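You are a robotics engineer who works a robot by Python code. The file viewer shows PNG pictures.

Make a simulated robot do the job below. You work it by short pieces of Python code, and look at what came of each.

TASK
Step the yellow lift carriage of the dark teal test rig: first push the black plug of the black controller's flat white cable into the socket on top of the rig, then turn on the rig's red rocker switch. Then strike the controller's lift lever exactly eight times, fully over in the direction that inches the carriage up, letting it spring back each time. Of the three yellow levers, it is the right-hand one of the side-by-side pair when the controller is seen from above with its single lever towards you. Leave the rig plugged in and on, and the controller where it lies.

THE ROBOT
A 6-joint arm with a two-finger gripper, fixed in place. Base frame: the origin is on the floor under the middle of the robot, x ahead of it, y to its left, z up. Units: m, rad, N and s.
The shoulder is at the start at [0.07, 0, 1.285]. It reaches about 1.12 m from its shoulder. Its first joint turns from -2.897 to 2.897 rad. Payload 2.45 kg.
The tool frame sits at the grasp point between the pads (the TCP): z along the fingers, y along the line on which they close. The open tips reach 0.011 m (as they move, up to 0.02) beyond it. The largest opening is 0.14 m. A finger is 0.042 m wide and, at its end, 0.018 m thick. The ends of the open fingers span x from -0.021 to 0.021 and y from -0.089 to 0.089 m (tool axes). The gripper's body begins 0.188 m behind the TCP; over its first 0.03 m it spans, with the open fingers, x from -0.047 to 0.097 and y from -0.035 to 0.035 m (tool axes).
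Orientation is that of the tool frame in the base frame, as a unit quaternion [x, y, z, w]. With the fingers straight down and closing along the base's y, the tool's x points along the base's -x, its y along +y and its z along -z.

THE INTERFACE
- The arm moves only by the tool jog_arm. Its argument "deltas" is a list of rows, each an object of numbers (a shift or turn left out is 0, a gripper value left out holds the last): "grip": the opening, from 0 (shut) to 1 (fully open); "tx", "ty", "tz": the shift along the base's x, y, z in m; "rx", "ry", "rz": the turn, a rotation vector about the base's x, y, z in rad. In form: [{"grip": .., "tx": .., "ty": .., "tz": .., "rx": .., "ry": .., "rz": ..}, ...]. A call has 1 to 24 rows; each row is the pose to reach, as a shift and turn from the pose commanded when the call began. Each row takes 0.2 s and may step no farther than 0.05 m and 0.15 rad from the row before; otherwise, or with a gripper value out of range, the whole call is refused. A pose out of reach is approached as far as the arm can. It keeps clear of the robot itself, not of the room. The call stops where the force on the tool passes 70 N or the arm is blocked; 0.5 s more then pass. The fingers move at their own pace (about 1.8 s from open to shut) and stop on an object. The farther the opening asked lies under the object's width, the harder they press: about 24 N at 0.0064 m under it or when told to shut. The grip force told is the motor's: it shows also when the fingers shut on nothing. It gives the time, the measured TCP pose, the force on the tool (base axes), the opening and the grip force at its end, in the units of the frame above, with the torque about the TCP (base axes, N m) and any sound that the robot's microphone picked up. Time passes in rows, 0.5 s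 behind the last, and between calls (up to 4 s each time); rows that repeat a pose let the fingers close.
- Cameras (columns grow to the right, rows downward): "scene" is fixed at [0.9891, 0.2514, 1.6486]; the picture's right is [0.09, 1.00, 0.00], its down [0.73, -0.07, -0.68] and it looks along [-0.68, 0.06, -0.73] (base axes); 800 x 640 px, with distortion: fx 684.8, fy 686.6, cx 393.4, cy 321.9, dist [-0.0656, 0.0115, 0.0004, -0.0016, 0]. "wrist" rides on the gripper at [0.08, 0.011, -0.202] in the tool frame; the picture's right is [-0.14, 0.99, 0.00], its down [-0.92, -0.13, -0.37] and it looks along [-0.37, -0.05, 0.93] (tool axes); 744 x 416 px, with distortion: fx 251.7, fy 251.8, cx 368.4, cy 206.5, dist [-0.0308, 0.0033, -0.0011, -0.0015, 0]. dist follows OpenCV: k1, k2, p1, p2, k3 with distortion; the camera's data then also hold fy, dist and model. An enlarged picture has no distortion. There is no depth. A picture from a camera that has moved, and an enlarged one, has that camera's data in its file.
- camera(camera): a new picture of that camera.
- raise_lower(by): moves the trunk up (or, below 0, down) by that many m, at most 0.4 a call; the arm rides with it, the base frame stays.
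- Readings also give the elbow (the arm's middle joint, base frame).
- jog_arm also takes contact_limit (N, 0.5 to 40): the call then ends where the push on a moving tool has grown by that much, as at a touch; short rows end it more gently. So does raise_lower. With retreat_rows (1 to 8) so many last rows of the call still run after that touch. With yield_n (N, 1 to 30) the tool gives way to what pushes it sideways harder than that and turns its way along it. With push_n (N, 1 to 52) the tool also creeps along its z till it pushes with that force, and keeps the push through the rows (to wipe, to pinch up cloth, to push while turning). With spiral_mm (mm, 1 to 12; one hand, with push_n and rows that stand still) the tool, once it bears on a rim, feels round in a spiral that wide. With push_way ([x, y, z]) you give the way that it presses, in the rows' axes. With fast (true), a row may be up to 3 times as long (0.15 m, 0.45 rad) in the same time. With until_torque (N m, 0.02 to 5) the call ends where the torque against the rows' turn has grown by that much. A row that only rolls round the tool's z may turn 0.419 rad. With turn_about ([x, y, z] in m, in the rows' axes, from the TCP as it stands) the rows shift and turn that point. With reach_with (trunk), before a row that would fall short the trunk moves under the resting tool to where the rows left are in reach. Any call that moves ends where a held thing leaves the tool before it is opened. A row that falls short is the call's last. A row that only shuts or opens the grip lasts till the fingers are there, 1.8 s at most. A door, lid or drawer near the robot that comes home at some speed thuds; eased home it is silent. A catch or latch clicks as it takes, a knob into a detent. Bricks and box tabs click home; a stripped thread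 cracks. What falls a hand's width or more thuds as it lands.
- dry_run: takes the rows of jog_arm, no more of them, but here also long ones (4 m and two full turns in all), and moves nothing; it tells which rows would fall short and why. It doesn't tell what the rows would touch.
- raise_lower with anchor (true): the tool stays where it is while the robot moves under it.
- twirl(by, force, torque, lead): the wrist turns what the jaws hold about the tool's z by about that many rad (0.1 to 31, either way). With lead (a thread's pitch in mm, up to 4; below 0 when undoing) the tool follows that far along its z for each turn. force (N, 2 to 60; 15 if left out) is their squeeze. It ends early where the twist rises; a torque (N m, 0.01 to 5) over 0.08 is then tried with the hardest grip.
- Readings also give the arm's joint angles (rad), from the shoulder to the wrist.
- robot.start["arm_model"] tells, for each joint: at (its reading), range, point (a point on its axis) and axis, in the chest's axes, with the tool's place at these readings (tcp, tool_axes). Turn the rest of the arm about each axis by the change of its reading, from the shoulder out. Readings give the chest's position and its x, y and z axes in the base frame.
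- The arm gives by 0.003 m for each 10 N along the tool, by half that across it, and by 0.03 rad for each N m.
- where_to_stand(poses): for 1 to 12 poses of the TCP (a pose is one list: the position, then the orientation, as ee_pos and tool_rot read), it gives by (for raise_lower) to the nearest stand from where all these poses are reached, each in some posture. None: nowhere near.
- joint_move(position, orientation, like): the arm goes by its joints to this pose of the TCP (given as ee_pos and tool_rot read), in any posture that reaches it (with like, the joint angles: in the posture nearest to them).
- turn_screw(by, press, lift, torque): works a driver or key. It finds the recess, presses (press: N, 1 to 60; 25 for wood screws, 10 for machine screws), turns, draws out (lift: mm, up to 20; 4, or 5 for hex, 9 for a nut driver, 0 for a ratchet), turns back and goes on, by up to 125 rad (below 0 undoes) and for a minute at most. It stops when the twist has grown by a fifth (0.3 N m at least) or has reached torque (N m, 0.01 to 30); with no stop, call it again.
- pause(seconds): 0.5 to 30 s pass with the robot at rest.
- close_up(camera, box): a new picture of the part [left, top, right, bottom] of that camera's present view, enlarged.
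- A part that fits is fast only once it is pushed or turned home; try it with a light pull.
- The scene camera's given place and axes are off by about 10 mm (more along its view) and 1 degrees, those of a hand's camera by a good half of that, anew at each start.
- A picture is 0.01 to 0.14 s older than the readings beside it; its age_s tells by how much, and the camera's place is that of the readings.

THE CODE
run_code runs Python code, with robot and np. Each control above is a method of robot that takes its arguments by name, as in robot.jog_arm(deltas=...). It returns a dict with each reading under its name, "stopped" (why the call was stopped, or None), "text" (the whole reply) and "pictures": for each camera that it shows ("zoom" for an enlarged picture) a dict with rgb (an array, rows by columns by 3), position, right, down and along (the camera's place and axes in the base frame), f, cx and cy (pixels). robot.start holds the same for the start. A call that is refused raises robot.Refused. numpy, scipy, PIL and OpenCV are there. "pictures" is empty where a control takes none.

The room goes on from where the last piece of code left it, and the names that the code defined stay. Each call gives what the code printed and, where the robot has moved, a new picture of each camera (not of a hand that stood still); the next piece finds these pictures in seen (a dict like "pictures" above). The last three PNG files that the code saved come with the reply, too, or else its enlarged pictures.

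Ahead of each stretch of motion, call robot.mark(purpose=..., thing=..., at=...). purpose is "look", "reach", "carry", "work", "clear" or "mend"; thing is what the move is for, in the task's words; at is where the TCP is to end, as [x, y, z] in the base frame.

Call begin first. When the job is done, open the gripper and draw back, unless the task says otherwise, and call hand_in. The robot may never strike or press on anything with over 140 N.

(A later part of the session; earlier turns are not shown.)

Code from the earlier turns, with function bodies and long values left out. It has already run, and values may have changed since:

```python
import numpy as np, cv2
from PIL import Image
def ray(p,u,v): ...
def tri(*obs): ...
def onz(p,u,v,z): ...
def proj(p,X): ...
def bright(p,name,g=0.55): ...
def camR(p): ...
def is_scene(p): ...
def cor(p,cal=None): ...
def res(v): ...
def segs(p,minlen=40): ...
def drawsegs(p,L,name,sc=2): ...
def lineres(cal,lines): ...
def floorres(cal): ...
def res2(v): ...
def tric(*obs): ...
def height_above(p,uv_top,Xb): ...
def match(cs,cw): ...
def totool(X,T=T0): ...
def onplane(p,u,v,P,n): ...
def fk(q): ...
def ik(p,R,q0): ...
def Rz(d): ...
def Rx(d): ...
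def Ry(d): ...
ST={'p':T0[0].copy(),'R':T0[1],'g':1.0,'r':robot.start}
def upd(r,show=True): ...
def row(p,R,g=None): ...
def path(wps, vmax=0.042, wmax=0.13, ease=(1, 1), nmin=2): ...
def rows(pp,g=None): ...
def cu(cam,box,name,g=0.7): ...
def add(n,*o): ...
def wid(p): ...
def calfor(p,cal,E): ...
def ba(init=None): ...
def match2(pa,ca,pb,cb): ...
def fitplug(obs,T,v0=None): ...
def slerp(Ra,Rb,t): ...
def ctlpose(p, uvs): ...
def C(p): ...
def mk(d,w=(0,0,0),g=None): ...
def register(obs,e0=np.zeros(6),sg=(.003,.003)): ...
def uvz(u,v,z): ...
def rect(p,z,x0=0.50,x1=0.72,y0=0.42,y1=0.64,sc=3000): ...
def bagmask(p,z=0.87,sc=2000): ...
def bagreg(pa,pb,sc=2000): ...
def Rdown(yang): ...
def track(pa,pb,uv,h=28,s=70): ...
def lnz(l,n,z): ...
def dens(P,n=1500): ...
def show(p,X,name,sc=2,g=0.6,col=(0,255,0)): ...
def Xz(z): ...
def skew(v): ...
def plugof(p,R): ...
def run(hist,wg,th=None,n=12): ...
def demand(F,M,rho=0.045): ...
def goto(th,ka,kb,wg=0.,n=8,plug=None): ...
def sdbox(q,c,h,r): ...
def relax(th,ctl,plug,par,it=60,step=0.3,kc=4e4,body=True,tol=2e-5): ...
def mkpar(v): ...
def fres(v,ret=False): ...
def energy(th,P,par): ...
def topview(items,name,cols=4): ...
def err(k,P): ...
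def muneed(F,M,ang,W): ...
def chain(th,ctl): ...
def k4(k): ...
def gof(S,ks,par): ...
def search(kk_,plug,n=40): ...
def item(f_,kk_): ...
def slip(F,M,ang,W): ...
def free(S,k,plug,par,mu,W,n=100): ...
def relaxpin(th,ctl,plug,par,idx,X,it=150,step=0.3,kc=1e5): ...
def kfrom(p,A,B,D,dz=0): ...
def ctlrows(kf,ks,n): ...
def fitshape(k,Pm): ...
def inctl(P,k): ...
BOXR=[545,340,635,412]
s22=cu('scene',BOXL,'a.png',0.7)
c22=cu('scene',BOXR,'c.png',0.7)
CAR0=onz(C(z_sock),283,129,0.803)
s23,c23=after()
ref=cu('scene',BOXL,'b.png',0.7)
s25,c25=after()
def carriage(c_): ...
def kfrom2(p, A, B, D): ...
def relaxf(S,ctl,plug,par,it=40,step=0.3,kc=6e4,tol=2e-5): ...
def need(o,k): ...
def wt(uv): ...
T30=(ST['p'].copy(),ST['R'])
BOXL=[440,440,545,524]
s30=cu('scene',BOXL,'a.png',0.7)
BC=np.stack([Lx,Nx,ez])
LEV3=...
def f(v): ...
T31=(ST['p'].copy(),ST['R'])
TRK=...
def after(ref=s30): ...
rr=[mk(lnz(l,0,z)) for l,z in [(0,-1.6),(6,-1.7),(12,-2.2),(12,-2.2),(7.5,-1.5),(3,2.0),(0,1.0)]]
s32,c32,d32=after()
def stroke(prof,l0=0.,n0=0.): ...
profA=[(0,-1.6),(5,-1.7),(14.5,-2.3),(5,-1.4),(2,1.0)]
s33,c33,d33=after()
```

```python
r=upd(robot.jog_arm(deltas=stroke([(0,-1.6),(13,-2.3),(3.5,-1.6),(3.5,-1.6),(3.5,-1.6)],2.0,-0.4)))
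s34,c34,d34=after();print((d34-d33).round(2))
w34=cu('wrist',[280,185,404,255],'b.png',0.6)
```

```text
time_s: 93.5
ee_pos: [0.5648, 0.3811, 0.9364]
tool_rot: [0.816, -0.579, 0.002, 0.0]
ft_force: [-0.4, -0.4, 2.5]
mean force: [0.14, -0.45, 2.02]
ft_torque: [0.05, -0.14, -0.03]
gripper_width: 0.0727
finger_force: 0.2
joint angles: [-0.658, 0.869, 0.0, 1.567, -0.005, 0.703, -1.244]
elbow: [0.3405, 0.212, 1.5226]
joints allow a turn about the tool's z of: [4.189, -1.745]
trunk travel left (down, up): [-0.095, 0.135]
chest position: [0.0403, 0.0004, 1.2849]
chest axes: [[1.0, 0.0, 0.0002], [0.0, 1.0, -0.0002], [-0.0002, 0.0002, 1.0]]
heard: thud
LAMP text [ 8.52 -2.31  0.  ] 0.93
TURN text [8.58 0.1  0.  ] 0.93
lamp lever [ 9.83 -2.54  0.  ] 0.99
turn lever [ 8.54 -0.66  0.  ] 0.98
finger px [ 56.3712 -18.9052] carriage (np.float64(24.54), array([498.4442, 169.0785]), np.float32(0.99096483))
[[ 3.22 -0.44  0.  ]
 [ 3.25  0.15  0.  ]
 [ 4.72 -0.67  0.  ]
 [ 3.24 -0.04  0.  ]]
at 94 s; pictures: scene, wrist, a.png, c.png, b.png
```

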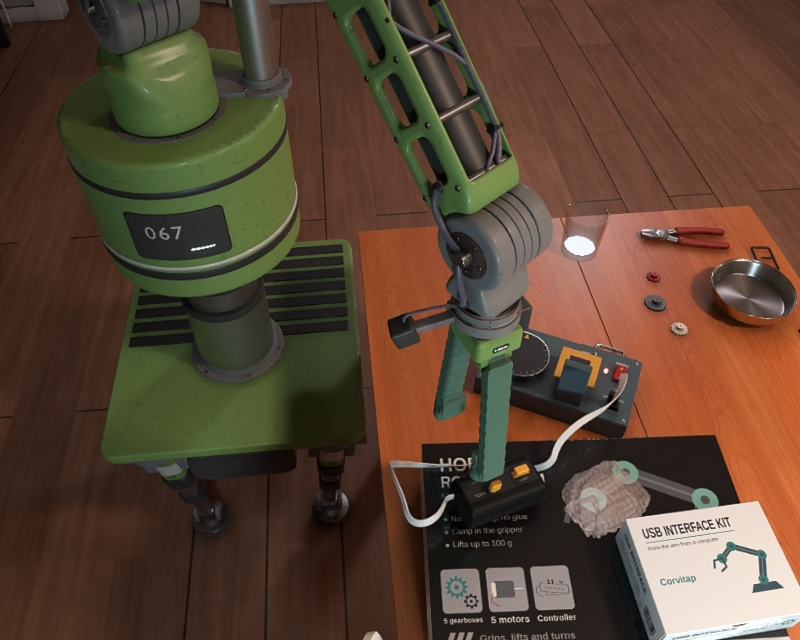

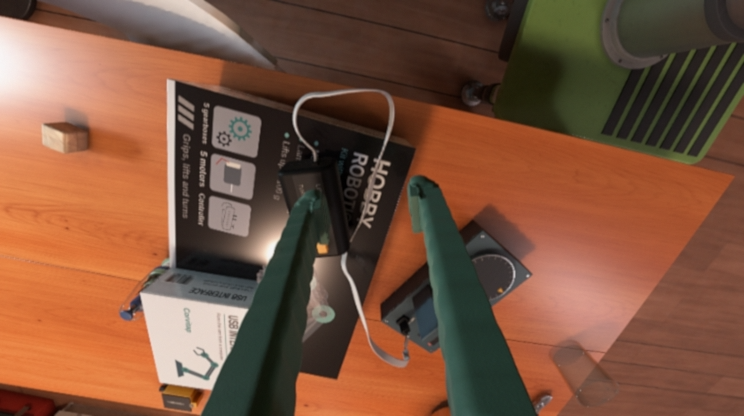

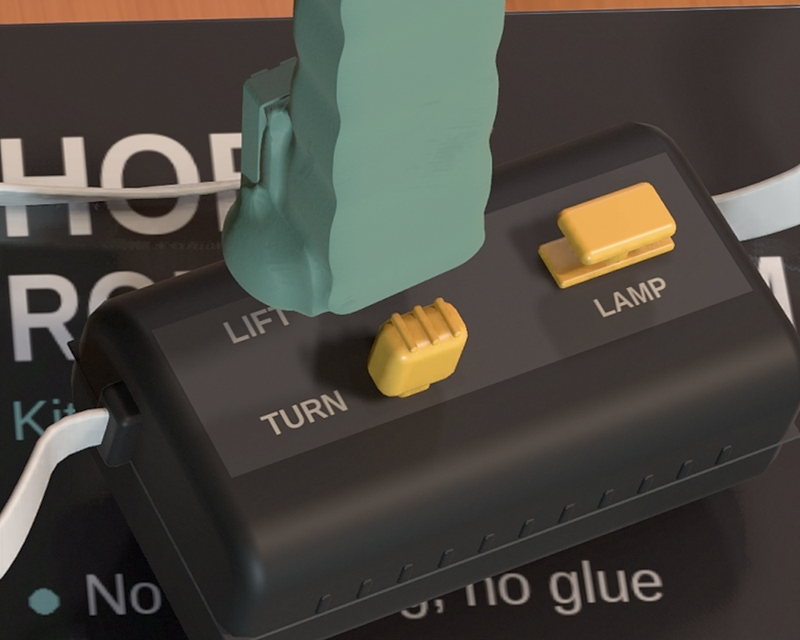

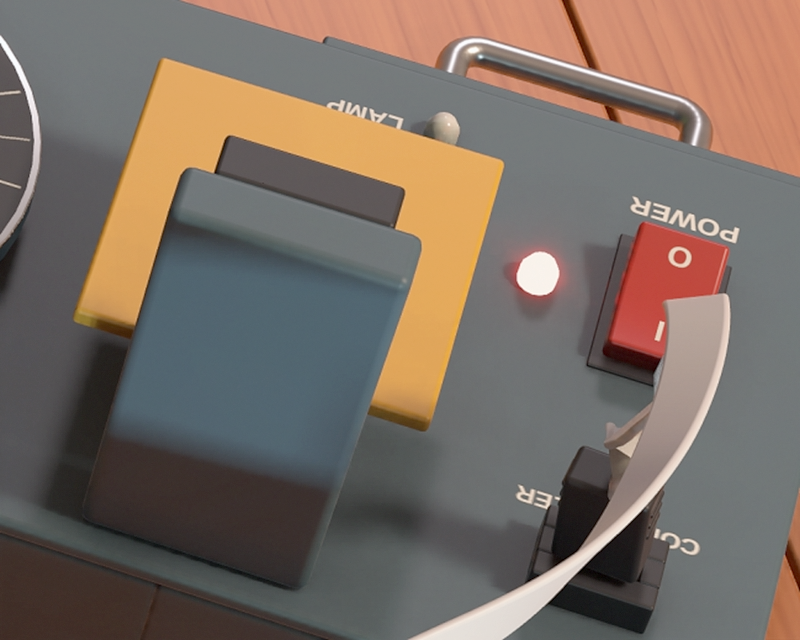

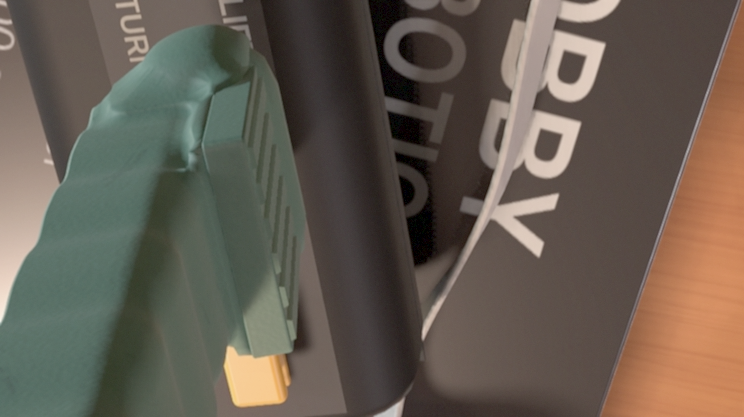

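```python
s35,c35,d35=after();print((d35-d34).round(2))
def crop(p,X,h=85):
    u,v=proj(C(p),X)[0];return cv2.resize(cv2.getRectSubPix((255*(p['rgb']/255.)**.7).astype(np.uint8),(2*h,2*h),(float(u),float(v))),None,fx=2,fy=2,interpolation=cv2.INTER_CUBIC)
XL=onz(C(s30),555,250,.903)
Image.fromarray(np.hstack([crop(p,XL+BC.T@d[0]*1e-3) for p,d in [(s30,d32*0),(s32,d32),(s33,d33),(s34,d34),(s35,d35)]])).save('t9.png')
```

```text
LAMP text [ 8.53 -2.32  0.  ] 0.92
TURN text [8.59 0.1  0.  ] 0.94
lamp lever [ 8.34 -2.39  0.  ] 0.99
turn lever [ 8.54 -0.66  0.  ] 0.99
finger px [ 53.7352 -17.95  ] carriage (np.float64(24.54), array([498.4473, 169.0821]), np.float32(0.9907861))
[[ 0.01 -0.    0.  ]
 [ 0.01 -0.    0.  ]
 [-1.49  0.15  0.  ]
 [ 0.01 -0.    0.  ]]
at 94 s; pictures: a.png, c.png, t9.png
```

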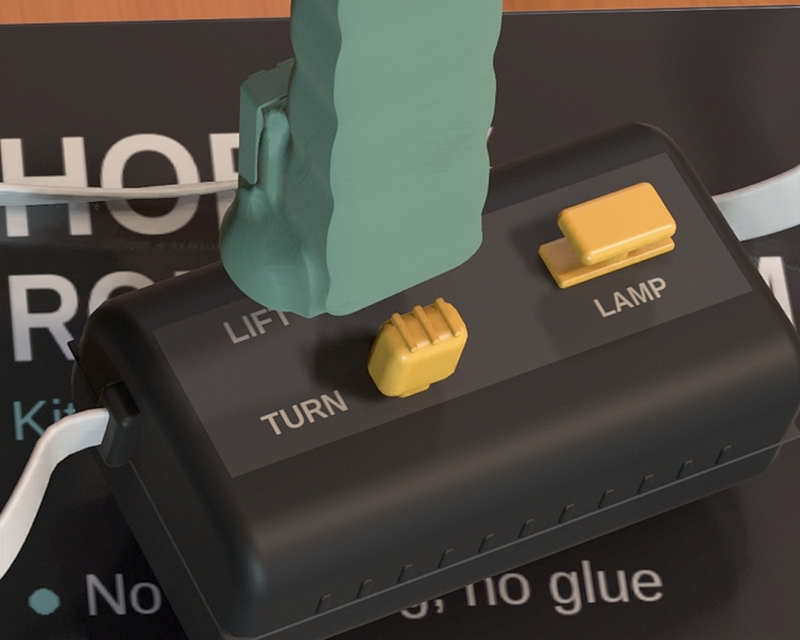

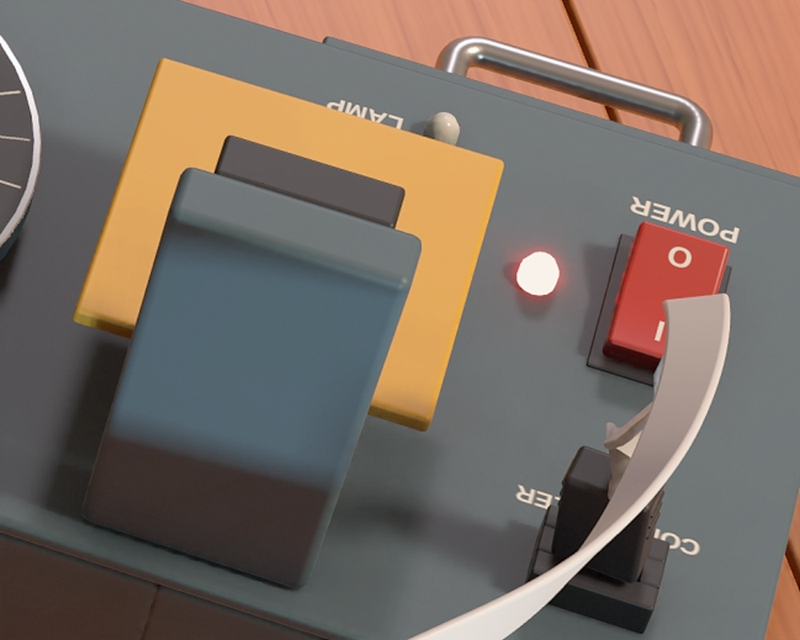

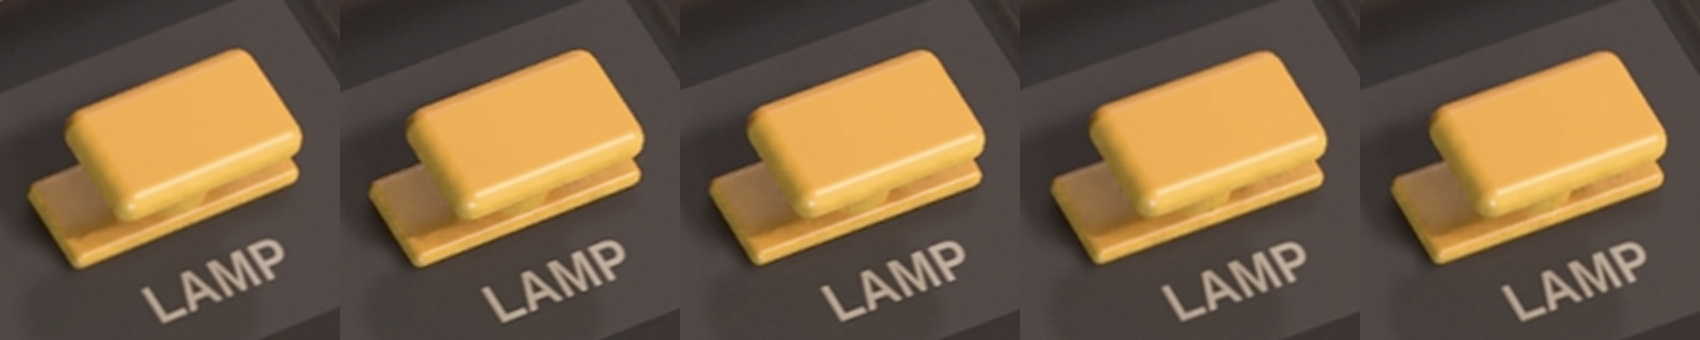

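```python
prof=[(0,1.0),(0,1.5),(0,-1.9),(5.5,-1.9),(5.5,-1.9),(5.5,-1.9),(12.5,-2.5),(2,0.3),(2,1.0)]
r=upd(robot.jog_arm(deltas=[mk(lnz(l,0,z+1.6)) for l,z in prof]))
s36,c36,d36=after();print((d36-d35).round(2))
```

```text
time_s: 96.2
ee_pos: [0.5652, 0.3827, 0.9397]
tool_rot: [0.816, -0.579, 0.001, 0.0]
ft_force: [0.5, 0.4, -0.4]
ft_torque: [0.0, 0.05, 0.0]
gripper_width: 0.0727
finger_force: 0.0
joint angles: [-0.658, 0.871, 0.0, 1.559, -0.005, 0.714, -1.244]
elbow: [0.3405, 0.212, 1.5226]
joints allow a turn about the tool's z of: [4.189, -1.745]
trunk travel left (down, up): [-0.095, 0.135]
chest position: [0.0407, 0.0, 1.2849]
chest axes: [[1.0, 0.0, -0.0001], [0.0, 1.0, 0.0001], [0.0001, -0.0001, 1.0]]
heard: thud
LAMP text [ 9.87 -2.8   0.  ] 0.91
TURN text [10.    0.43  0.  ] 0.91
lamp lever [10.32 -2.97 -0.  ] 0.98
turn lever [ 9.9  -0.59  0.  ] 0.98
finger px [8.6235 2.1211] carriage (np.float64(2.93), array([554.2769, 273.8938]), np.float32(0.9068176))
[[ 1.33 -0.48  0.  ]
 [ 1.41  0.34  0.  ]
 [ 1.98 -0.57 -0.  ]
 [ 1.35  0.07  0.  ]]
at 96 s; pictures: scene, wrist, a.png, c.png
```

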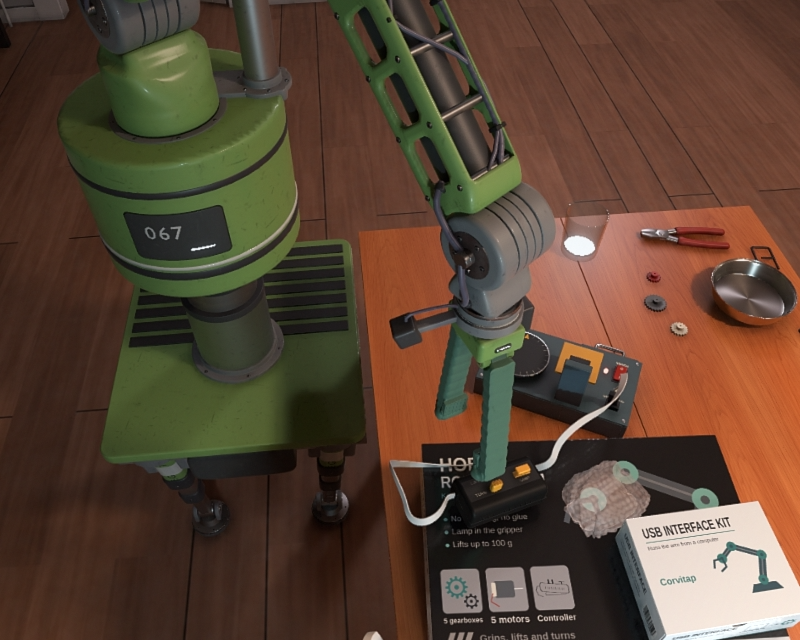

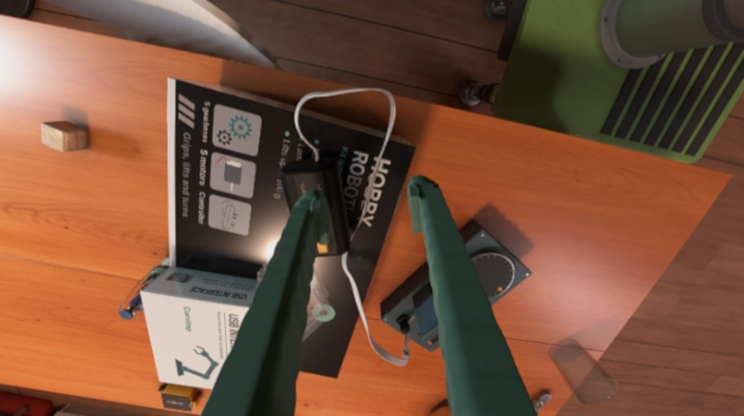

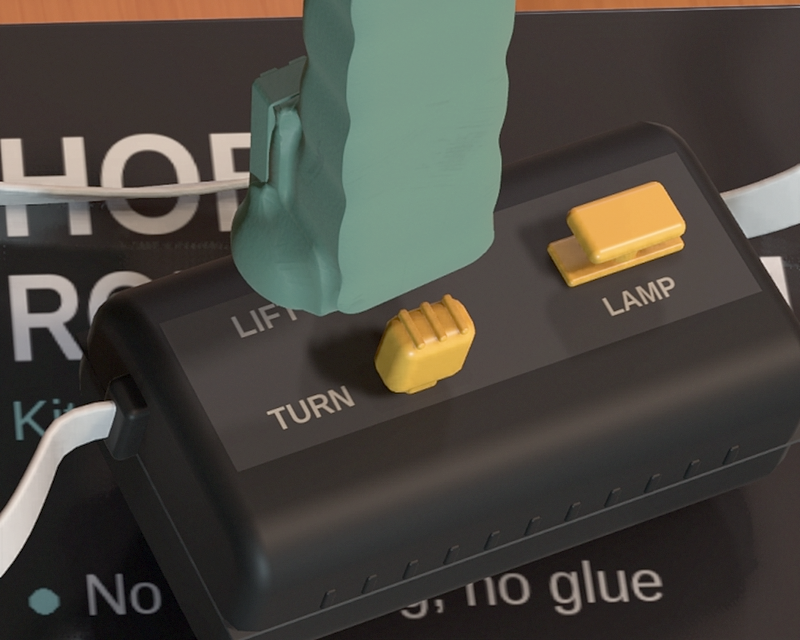

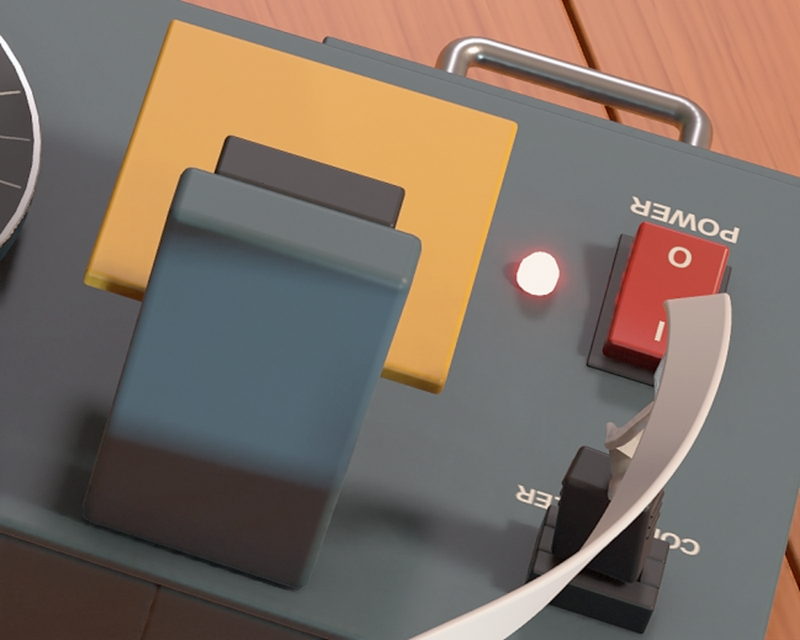

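```python
import inspect
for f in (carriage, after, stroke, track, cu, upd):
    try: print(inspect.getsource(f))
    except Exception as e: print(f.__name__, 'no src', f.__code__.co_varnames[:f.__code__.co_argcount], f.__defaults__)
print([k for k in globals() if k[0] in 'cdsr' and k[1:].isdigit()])
z1=cu('scene',BOXR,'carR',1.0)
z2=cu('scene',[400,380,600,540],'ctl',1.0)
```

```text
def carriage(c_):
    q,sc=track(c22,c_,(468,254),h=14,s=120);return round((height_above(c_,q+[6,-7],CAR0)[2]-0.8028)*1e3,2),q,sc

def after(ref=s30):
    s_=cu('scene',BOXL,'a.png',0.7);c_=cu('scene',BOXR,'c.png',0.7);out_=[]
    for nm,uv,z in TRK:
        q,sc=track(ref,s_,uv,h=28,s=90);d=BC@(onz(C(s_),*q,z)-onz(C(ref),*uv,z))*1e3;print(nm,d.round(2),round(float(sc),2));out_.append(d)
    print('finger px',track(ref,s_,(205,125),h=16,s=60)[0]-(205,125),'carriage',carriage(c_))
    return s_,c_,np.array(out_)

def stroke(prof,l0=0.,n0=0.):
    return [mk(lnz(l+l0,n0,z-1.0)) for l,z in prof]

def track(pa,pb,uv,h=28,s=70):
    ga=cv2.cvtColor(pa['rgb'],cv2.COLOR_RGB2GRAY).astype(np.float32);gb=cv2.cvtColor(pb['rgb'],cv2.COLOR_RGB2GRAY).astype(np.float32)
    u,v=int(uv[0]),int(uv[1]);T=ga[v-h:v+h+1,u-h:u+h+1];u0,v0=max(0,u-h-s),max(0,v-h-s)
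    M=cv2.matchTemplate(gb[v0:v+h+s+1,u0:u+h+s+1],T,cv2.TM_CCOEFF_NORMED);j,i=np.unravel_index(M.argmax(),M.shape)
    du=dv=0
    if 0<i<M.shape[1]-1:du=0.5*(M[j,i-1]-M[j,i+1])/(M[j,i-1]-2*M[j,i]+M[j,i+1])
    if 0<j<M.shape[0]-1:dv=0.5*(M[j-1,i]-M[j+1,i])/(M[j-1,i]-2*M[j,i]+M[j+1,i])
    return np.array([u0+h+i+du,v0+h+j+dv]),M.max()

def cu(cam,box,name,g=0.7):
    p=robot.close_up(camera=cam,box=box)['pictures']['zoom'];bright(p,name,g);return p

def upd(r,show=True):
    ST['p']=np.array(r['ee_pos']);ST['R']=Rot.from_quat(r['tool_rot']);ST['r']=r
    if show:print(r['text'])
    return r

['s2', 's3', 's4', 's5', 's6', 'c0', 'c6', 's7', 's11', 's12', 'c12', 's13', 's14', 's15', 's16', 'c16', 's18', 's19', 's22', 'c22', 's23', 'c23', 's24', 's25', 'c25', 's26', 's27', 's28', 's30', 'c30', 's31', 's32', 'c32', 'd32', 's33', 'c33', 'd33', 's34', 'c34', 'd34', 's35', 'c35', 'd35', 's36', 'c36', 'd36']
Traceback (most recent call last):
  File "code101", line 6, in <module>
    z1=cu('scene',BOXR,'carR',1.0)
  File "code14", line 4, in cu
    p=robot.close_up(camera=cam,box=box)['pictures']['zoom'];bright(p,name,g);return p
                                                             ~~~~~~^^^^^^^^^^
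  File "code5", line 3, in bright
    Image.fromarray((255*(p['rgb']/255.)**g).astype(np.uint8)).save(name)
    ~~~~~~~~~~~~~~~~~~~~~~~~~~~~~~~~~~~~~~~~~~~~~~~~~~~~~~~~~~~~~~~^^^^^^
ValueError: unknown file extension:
at 96 s; pictures: 209_zoom.png
```

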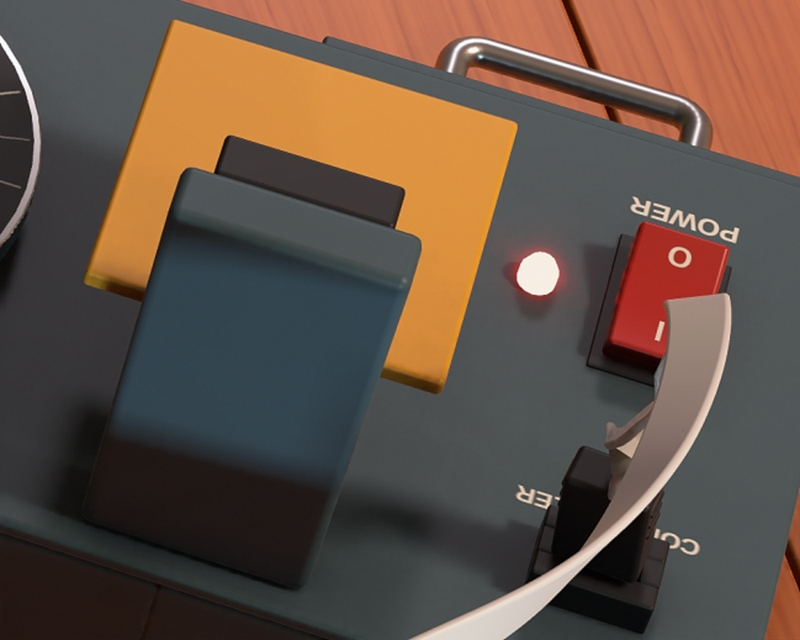

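```python
def carriage(c_):
    q,sc=track(c22,c_,(468,254),h=14,s=235);return round((height_above(c_,q+[6,-7],CAR0)[2]-0.8028)*1e3,2),q.round(1),round(float(sc),2)
for k in ['c22','c23','c25','c30','c32','c33','c34','c35','c36']:
    p=globals()[k]
    try: print(k,p['rgb'].shape,round(p['f']),carriage(p))
    except Exception as e: print(k,e)
print(ST['r']['text'])
import linecache
ks=[k for k in linecache.cache if k.startswith('code')]
print(len(ks))
```

```text
c22 (640, 800, 3) 5953 (np.float64(0.01), array([468., 254.]), 1.0)
c23 (640, 800, 3) 5953 (np.float64(0.01), array([468., 254.]), 1.0)
c25 (640, 800, 3) 5953 (np.float64(2.64), array([471.2, 245.1]), 0.99)
c30 (640, 800, 3) 5953 (np.float64(2.63), array([471.2, 245.1]), 1.0)
c32 (640, 800, 3) 5953 (np.float64(11.89), array([482.7, 213.3]), 0.99)
c33 (640, 800, 3) 5953 (np.float64(17.89), array([490.1, 192.4]), 0.99)
c34 (640, 800, 3) 5953 (np.float64(24.54), array([498.4, 169.1]), 0.99)
c35 (640, 800, 3) 5953 (np.float64(24.54), array([498.4, 169.1]), 0.99)
c36 (640, 800, 3) 5953 (np.float64(35.28), array([512.1, 131. ]), 1.0)
time_s: 96.2
ee_pos: [0.5652, 0.3827, 0.9397]
tool_rot: [0.816, -0.579, 0.001, 0.0]
ft_force: [0.5, 0.4, -0.4]
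ft_torque: [0.0, 0.05, 0.0]
gripper_width: 0.0727
finger_force: 0.0
joint angles: [-0.658, 0.871, 0.0, 1.559, -0.005, 0.714, -1.244]
elbow: [0.3405, 0.212, 1.5226]
joints allow a turn about the tool's z of: [4.189, -1.745]
trunk travel left (down, up): [-0.095, 0.135]
chest position: [0.0407, 0.0, 1.2849]
chest axes: [[1.0, 0.0, -0.0001], [0.0, 1.0, 0.0001], [0.0001, -0.0001, 1.0]]
heard: thud
103
at 96 s; pictures: none, as the robot has not moved
```

```python
robot.mark(purpose='work',thing='lift lever',at=(ST['p']+lnz(12.3,0,-3.5)).tolist())
t0=ST['r']['time_s']
prof=[(0,-1.9),(3.7,-1.9),(3.7,-1.9),(3.7,-1.9),(12.3,-2.5),(1.5,0.3),(1.0,1.0)]
r=upd(robot.jog_arm(deltas=stroke(prof)));r37=r
s37,c37,d37=after();print((d37-d36).round(2))
```

```text
time_s: 98.0
ee_pos: [0.5627, 0.3827, 0.9382]
tool_rot: [0.816, -0.579, 0.001, 0.0]
ft_force: [-0.4, 0.1, 0.4]
ft_torque: [0.01, -0.03, 0.0]
gripper_width: 0.0727
finger_force: 0.1
joint angles: [-0.661, 0.869, 0.0, 1.56, -0.005, 0.71, -1.243]
elbow: [0.3404, 0.2127, 1.5228]
joints allow a turn about the tool's z of: [4.189, -1.745]
trunk travel left (down, up): [-0.095, 0.135]
chest position: [0.0405, 0.0005, 1.2849]
chest axes: [[1.0, 0.0, 0.0001], [0.0, 1.0, -0.0002], [-0.0001, 0.0002, 1.0]]
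heard: thud
LAMP text [11.16 -2.93  0.  ] 0.87
TURN text [11.28  0.9   0.  ] 0.9
lamp lever [10.87 -3.04  0.  ] 0.98
turn lever [11.19 -0.41  0.  ] 0.97
finger px [8.625  2.0427] carriage (np.float64(2.93), array([554.3, 273.9]), 0.91)
[[ 1.3  -0.13  0.  ]
 [ 1.28  0.47  0.  ]
 [ 0.55 -0.07  0.  ]
 [ 1.3   0.17  0.  ]]
at 98 s; pictures: scene, wrist, a.png, c.png
```

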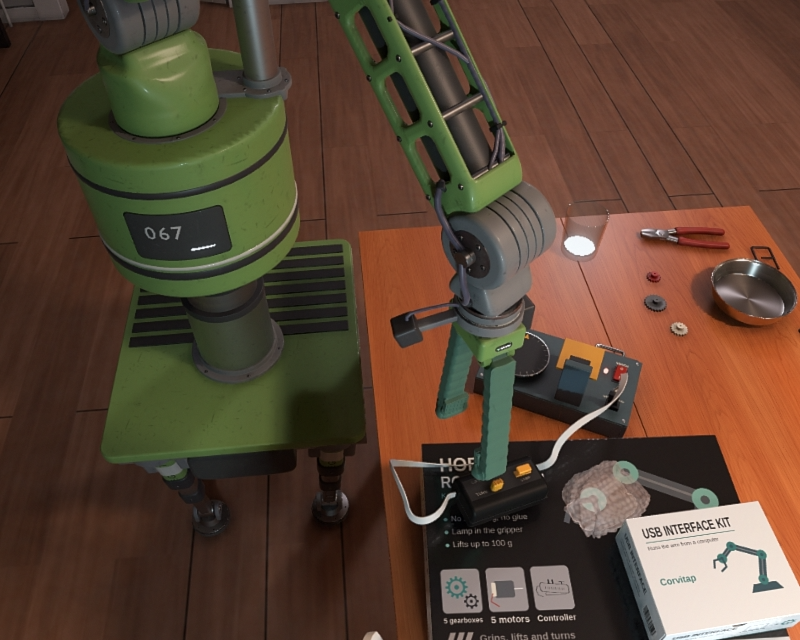

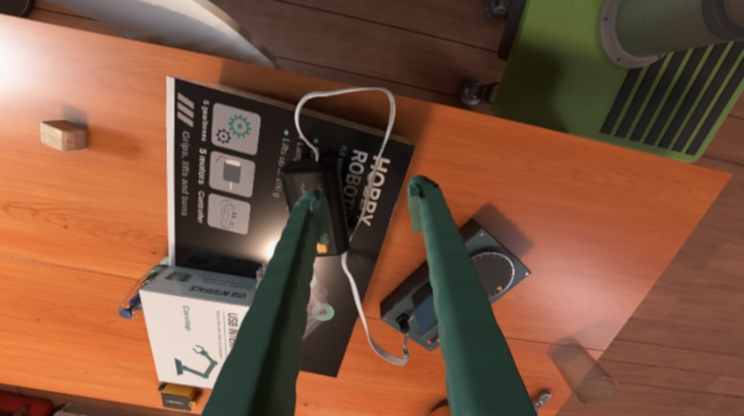

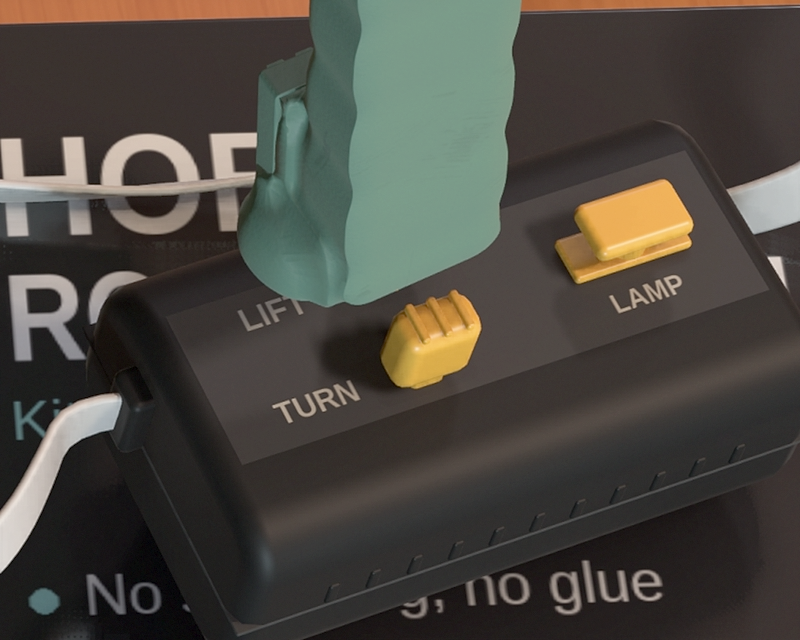

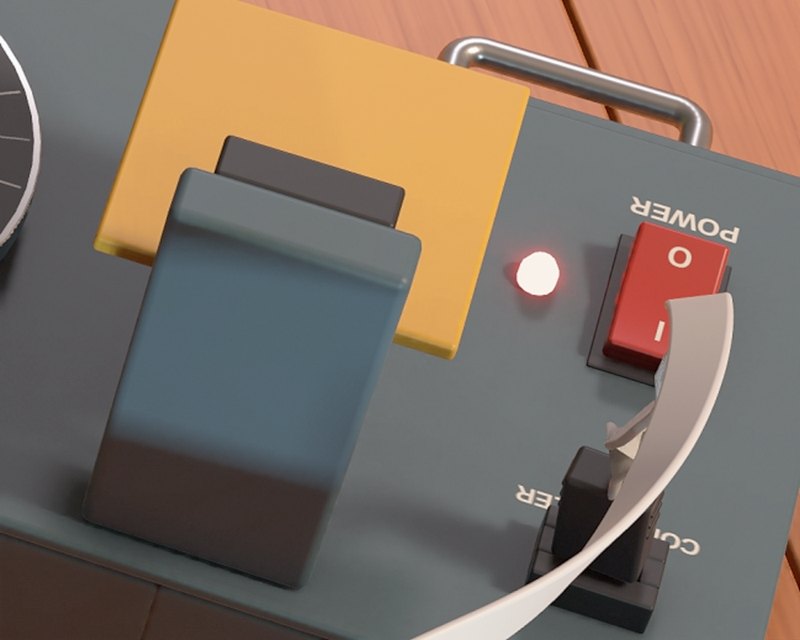

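```python
def car2(c_):
    q,sc=track(c36,c_,(440,386),h=14,s=90);return q,sc
for k in ['c33','c34','c36','c37']:
    q,sc=car2(globals()[k]);print(k,q,sc)
q,sc=car2(c37);dq=q-(440,386)
print((height_above(c37,np.array([512.1,131.])+dq*[1,1]+[6,-7],CAR0)[2]-0.8028)*1e3,(height_above(c37,(530,90),CAR0)[2]-0.8028)*1e3)
w37=cu('wrist',[370,220,540,360],'b.png',0.55)
z=cu('scene',[530,320,650,416],'c.png',0.6)
```

```text
c33 [418.0478 446.5235] 0.94845885
c34 [426.8988 423.1357] 0.9746691
c36 [439.9888 385.9738] 1.0
c37 [451.6233 352.7191] 0.90723515
44.48162943348488 44.68150348915978
at 98 s; pictures: b.png, c.png
```

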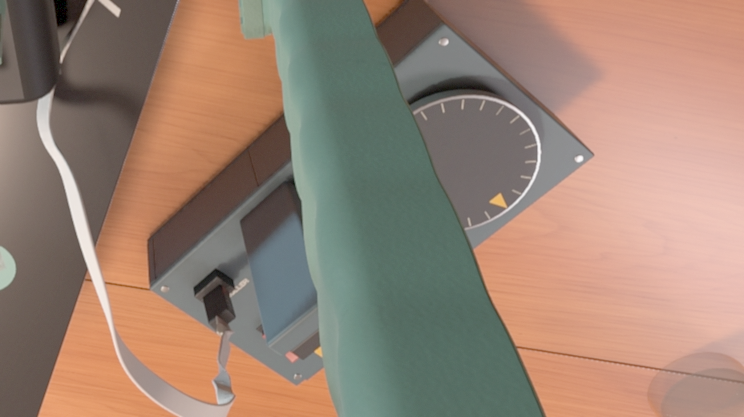

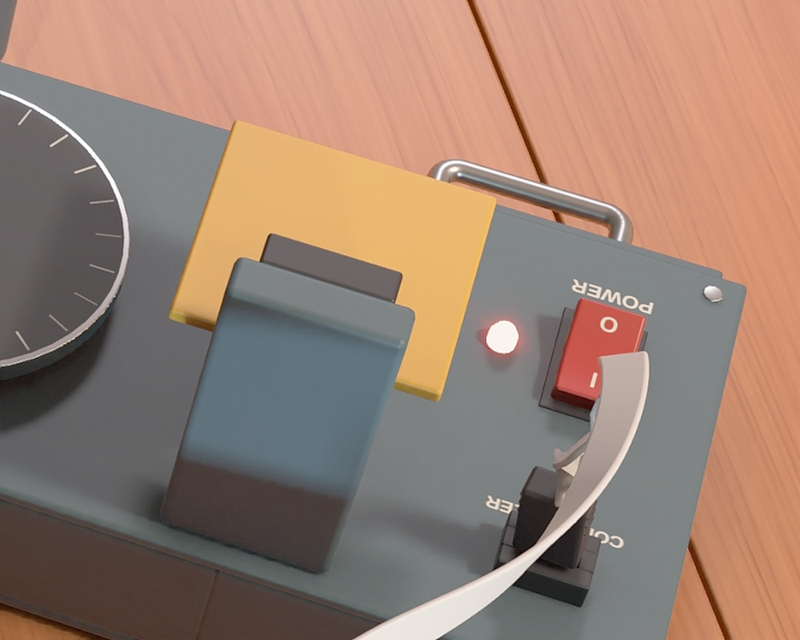

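```python
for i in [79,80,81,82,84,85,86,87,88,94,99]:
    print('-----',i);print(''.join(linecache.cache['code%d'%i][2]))
for uv,z in [((165,475),.906),((242,598),.906),((685,403),.899),((333,345),.92),((408,467),.92)]:
    q,sc=track(s22,s23,uv,h=34,s=80);print((BC@(onz(C(s23),*q,z)-onz(C(s22),*uv,z))*1e3).round(2),round(float(sc),2))
bright(ref,'a.png',0.7);bright(s25,'b.png',0.7);bright(s22,'c.png',0.7)
```

```text
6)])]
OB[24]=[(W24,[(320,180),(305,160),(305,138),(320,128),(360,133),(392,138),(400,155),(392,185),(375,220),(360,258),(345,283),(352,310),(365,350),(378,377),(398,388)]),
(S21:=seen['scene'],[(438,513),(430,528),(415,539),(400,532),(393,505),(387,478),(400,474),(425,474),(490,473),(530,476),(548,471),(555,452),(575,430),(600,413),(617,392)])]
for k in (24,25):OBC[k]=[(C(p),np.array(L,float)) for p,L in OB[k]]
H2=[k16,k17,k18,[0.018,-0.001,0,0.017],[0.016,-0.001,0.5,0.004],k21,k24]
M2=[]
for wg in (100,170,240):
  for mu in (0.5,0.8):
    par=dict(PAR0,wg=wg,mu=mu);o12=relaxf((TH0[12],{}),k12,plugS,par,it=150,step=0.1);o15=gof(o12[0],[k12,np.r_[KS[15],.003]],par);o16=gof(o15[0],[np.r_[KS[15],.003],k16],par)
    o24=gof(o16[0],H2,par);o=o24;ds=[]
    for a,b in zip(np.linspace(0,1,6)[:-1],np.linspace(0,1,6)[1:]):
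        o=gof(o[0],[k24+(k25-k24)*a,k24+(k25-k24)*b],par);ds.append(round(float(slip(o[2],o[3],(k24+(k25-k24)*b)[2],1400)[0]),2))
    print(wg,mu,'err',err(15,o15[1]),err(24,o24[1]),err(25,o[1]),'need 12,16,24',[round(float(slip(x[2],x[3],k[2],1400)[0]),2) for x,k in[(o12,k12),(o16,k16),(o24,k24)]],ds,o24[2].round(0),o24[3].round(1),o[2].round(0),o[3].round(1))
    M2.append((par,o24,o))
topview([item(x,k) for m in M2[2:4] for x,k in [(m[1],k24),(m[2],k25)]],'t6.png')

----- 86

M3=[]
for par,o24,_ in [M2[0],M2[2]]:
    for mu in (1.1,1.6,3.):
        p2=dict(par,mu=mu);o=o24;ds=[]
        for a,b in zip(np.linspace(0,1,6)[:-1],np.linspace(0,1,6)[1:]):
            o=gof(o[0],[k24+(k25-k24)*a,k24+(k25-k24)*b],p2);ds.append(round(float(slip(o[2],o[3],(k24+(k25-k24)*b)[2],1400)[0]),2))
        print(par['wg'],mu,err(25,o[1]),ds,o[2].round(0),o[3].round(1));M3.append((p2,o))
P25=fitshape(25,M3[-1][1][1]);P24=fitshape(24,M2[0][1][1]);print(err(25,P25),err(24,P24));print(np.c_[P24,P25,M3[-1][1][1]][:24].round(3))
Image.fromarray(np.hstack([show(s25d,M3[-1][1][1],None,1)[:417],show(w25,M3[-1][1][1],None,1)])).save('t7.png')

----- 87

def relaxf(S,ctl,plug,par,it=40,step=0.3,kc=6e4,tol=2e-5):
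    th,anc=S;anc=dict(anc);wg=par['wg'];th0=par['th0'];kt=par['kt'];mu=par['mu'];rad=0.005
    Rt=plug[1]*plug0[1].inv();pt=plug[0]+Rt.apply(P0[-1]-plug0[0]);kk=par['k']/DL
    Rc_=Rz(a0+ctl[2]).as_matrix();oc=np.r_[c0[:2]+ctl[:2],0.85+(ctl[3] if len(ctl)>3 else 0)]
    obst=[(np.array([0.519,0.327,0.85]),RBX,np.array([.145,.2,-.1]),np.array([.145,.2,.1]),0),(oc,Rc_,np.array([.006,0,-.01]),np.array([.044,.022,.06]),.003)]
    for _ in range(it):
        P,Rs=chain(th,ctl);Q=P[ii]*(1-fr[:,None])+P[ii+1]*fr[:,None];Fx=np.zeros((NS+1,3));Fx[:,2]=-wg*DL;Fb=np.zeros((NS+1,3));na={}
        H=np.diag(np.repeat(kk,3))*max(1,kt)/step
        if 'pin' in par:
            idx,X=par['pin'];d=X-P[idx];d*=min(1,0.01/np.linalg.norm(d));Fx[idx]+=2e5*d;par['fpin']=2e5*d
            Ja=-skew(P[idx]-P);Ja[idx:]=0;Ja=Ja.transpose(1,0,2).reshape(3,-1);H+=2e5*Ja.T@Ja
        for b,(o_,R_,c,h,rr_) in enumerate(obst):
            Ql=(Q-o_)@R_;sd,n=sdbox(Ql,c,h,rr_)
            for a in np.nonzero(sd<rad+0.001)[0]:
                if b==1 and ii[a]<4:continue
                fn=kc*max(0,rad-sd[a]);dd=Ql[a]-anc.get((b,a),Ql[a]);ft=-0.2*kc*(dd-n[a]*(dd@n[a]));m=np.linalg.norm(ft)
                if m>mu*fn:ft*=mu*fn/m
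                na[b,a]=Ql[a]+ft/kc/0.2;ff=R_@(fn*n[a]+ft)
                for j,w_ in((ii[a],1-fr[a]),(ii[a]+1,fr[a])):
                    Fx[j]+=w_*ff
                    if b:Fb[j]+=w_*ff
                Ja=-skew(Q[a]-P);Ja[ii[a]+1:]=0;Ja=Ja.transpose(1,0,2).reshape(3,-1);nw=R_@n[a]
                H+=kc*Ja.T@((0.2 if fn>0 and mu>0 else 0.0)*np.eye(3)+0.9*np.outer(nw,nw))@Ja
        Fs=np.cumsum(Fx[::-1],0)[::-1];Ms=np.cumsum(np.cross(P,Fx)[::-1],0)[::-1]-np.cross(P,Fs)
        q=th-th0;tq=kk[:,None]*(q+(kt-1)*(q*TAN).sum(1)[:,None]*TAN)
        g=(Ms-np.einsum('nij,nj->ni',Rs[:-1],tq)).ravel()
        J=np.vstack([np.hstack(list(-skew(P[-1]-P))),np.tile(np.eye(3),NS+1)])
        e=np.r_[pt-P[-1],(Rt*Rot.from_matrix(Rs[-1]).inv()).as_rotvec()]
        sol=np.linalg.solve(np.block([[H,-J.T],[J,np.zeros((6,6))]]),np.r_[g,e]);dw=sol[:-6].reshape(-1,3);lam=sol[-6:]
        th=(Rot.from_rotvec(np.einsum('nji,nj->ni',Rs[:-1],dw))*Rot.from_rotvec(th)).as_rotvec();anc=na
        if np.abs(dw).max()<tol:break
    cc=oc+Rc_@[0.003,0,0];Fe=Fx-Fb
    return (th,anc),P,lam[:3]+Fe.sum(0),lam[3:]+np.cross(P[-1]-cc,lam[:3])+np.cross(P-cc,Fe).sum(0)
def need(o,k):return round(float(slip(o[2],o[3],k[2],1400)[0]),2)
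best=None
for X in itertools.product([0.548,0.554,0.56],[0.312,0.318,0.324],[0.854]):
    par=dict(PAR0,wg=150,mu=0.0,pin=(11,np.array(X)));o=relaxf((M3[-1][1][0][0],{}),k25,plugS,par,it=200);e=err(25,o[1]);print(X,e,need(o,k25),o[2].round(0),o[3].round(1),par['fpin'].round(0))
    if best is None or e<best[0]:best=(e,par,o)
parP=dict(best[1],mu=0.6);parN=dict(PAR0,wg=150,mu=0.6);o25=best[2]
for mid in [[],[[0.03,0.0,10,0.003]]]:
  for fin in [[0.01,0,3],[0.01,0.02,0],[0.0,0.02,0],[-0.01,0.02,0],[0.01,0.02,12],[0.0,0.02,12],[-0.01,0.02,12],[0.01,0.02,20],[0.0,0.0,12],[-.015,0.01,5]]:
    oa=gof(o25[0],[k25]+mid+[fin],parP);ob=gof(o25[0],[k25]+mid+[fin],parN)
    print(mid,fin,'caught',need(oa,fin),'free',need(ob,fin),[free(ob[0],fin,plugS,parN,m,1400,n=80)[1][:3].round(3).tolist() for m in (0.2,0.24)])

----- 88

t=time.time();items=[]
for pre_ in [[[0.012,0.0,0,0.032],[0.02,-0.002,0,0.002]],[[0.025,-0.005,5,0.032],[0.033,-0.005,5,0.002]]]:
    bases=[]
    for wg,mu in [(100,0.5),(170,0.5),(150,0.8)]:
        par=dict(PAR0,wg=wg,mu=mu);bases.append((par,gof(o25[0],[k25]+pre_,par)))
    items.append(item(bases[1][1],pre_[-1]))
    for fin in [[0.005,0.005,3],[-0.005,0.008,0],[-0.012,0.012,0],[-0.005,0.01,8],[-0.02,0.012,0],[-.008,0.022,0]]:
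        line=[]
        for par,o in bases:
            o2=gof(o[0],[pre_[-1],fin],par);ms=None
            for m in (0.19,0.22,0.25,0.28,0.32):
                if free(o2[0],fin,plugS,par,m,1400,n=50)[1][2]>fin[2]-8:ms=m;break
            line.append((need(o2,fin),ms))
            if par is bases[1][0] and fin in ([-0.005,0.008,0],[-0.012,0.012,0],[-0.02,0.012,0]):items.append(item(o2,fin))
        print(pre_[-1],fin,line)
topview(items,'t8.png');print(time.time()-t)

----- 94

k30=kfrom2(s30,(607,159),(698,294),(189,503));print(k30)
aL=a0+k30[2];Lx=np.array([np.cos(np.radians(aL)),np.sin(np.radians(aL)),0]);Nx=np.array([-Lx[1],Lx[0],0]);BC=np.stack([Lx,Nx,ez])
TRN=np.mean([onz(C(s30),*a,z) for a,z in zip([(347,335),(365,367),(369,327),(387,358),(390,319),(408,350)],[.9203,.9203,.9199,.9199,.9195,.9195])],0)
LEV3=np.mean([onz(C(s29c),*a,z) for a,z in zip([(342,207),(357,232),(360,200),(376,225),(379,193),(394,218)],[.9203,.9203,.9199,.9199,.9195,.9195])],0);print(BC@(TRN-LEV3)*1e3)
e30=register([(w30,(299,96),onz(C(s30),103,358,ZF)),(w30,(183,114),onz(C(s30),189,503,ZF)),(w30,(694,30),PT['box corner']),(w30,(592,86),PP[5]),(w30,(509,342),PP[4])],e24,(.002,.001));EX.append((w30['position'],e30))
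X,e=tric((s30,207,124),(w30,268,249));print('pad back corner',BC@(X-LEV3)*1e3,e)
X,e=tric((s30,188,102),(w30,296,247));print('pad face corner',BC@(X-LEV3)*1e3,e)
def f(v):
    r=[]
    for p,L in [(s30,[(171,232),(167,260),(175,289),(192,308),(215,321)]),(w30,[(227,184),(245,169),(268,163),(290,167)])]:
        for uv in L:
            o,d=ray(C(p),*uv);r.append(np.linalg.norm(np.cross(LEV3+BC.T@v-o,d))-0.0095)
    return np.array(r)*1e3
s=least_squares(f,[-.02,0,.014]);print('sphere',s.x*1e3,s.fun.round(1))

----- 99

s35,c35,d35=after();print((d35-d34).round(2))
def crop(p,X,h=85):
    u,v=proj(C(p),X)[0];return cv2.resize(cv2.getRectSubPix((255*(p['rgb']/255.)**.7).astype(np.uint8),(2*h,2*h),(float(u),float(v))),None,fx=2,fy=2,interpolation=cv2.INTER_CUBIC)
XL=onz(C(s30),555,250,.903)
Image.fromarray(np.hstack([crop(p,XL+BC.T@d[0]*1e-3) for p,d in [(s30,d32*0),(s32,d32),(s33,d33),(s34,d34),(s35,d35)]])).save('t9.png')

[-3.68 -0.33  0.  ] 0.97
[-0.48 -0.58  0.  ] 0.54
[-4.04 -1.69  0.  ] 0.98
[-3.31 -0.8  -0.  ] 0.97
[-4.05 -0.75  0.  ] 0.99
at 98 s; pictures: a.png, b.png, c.png
```

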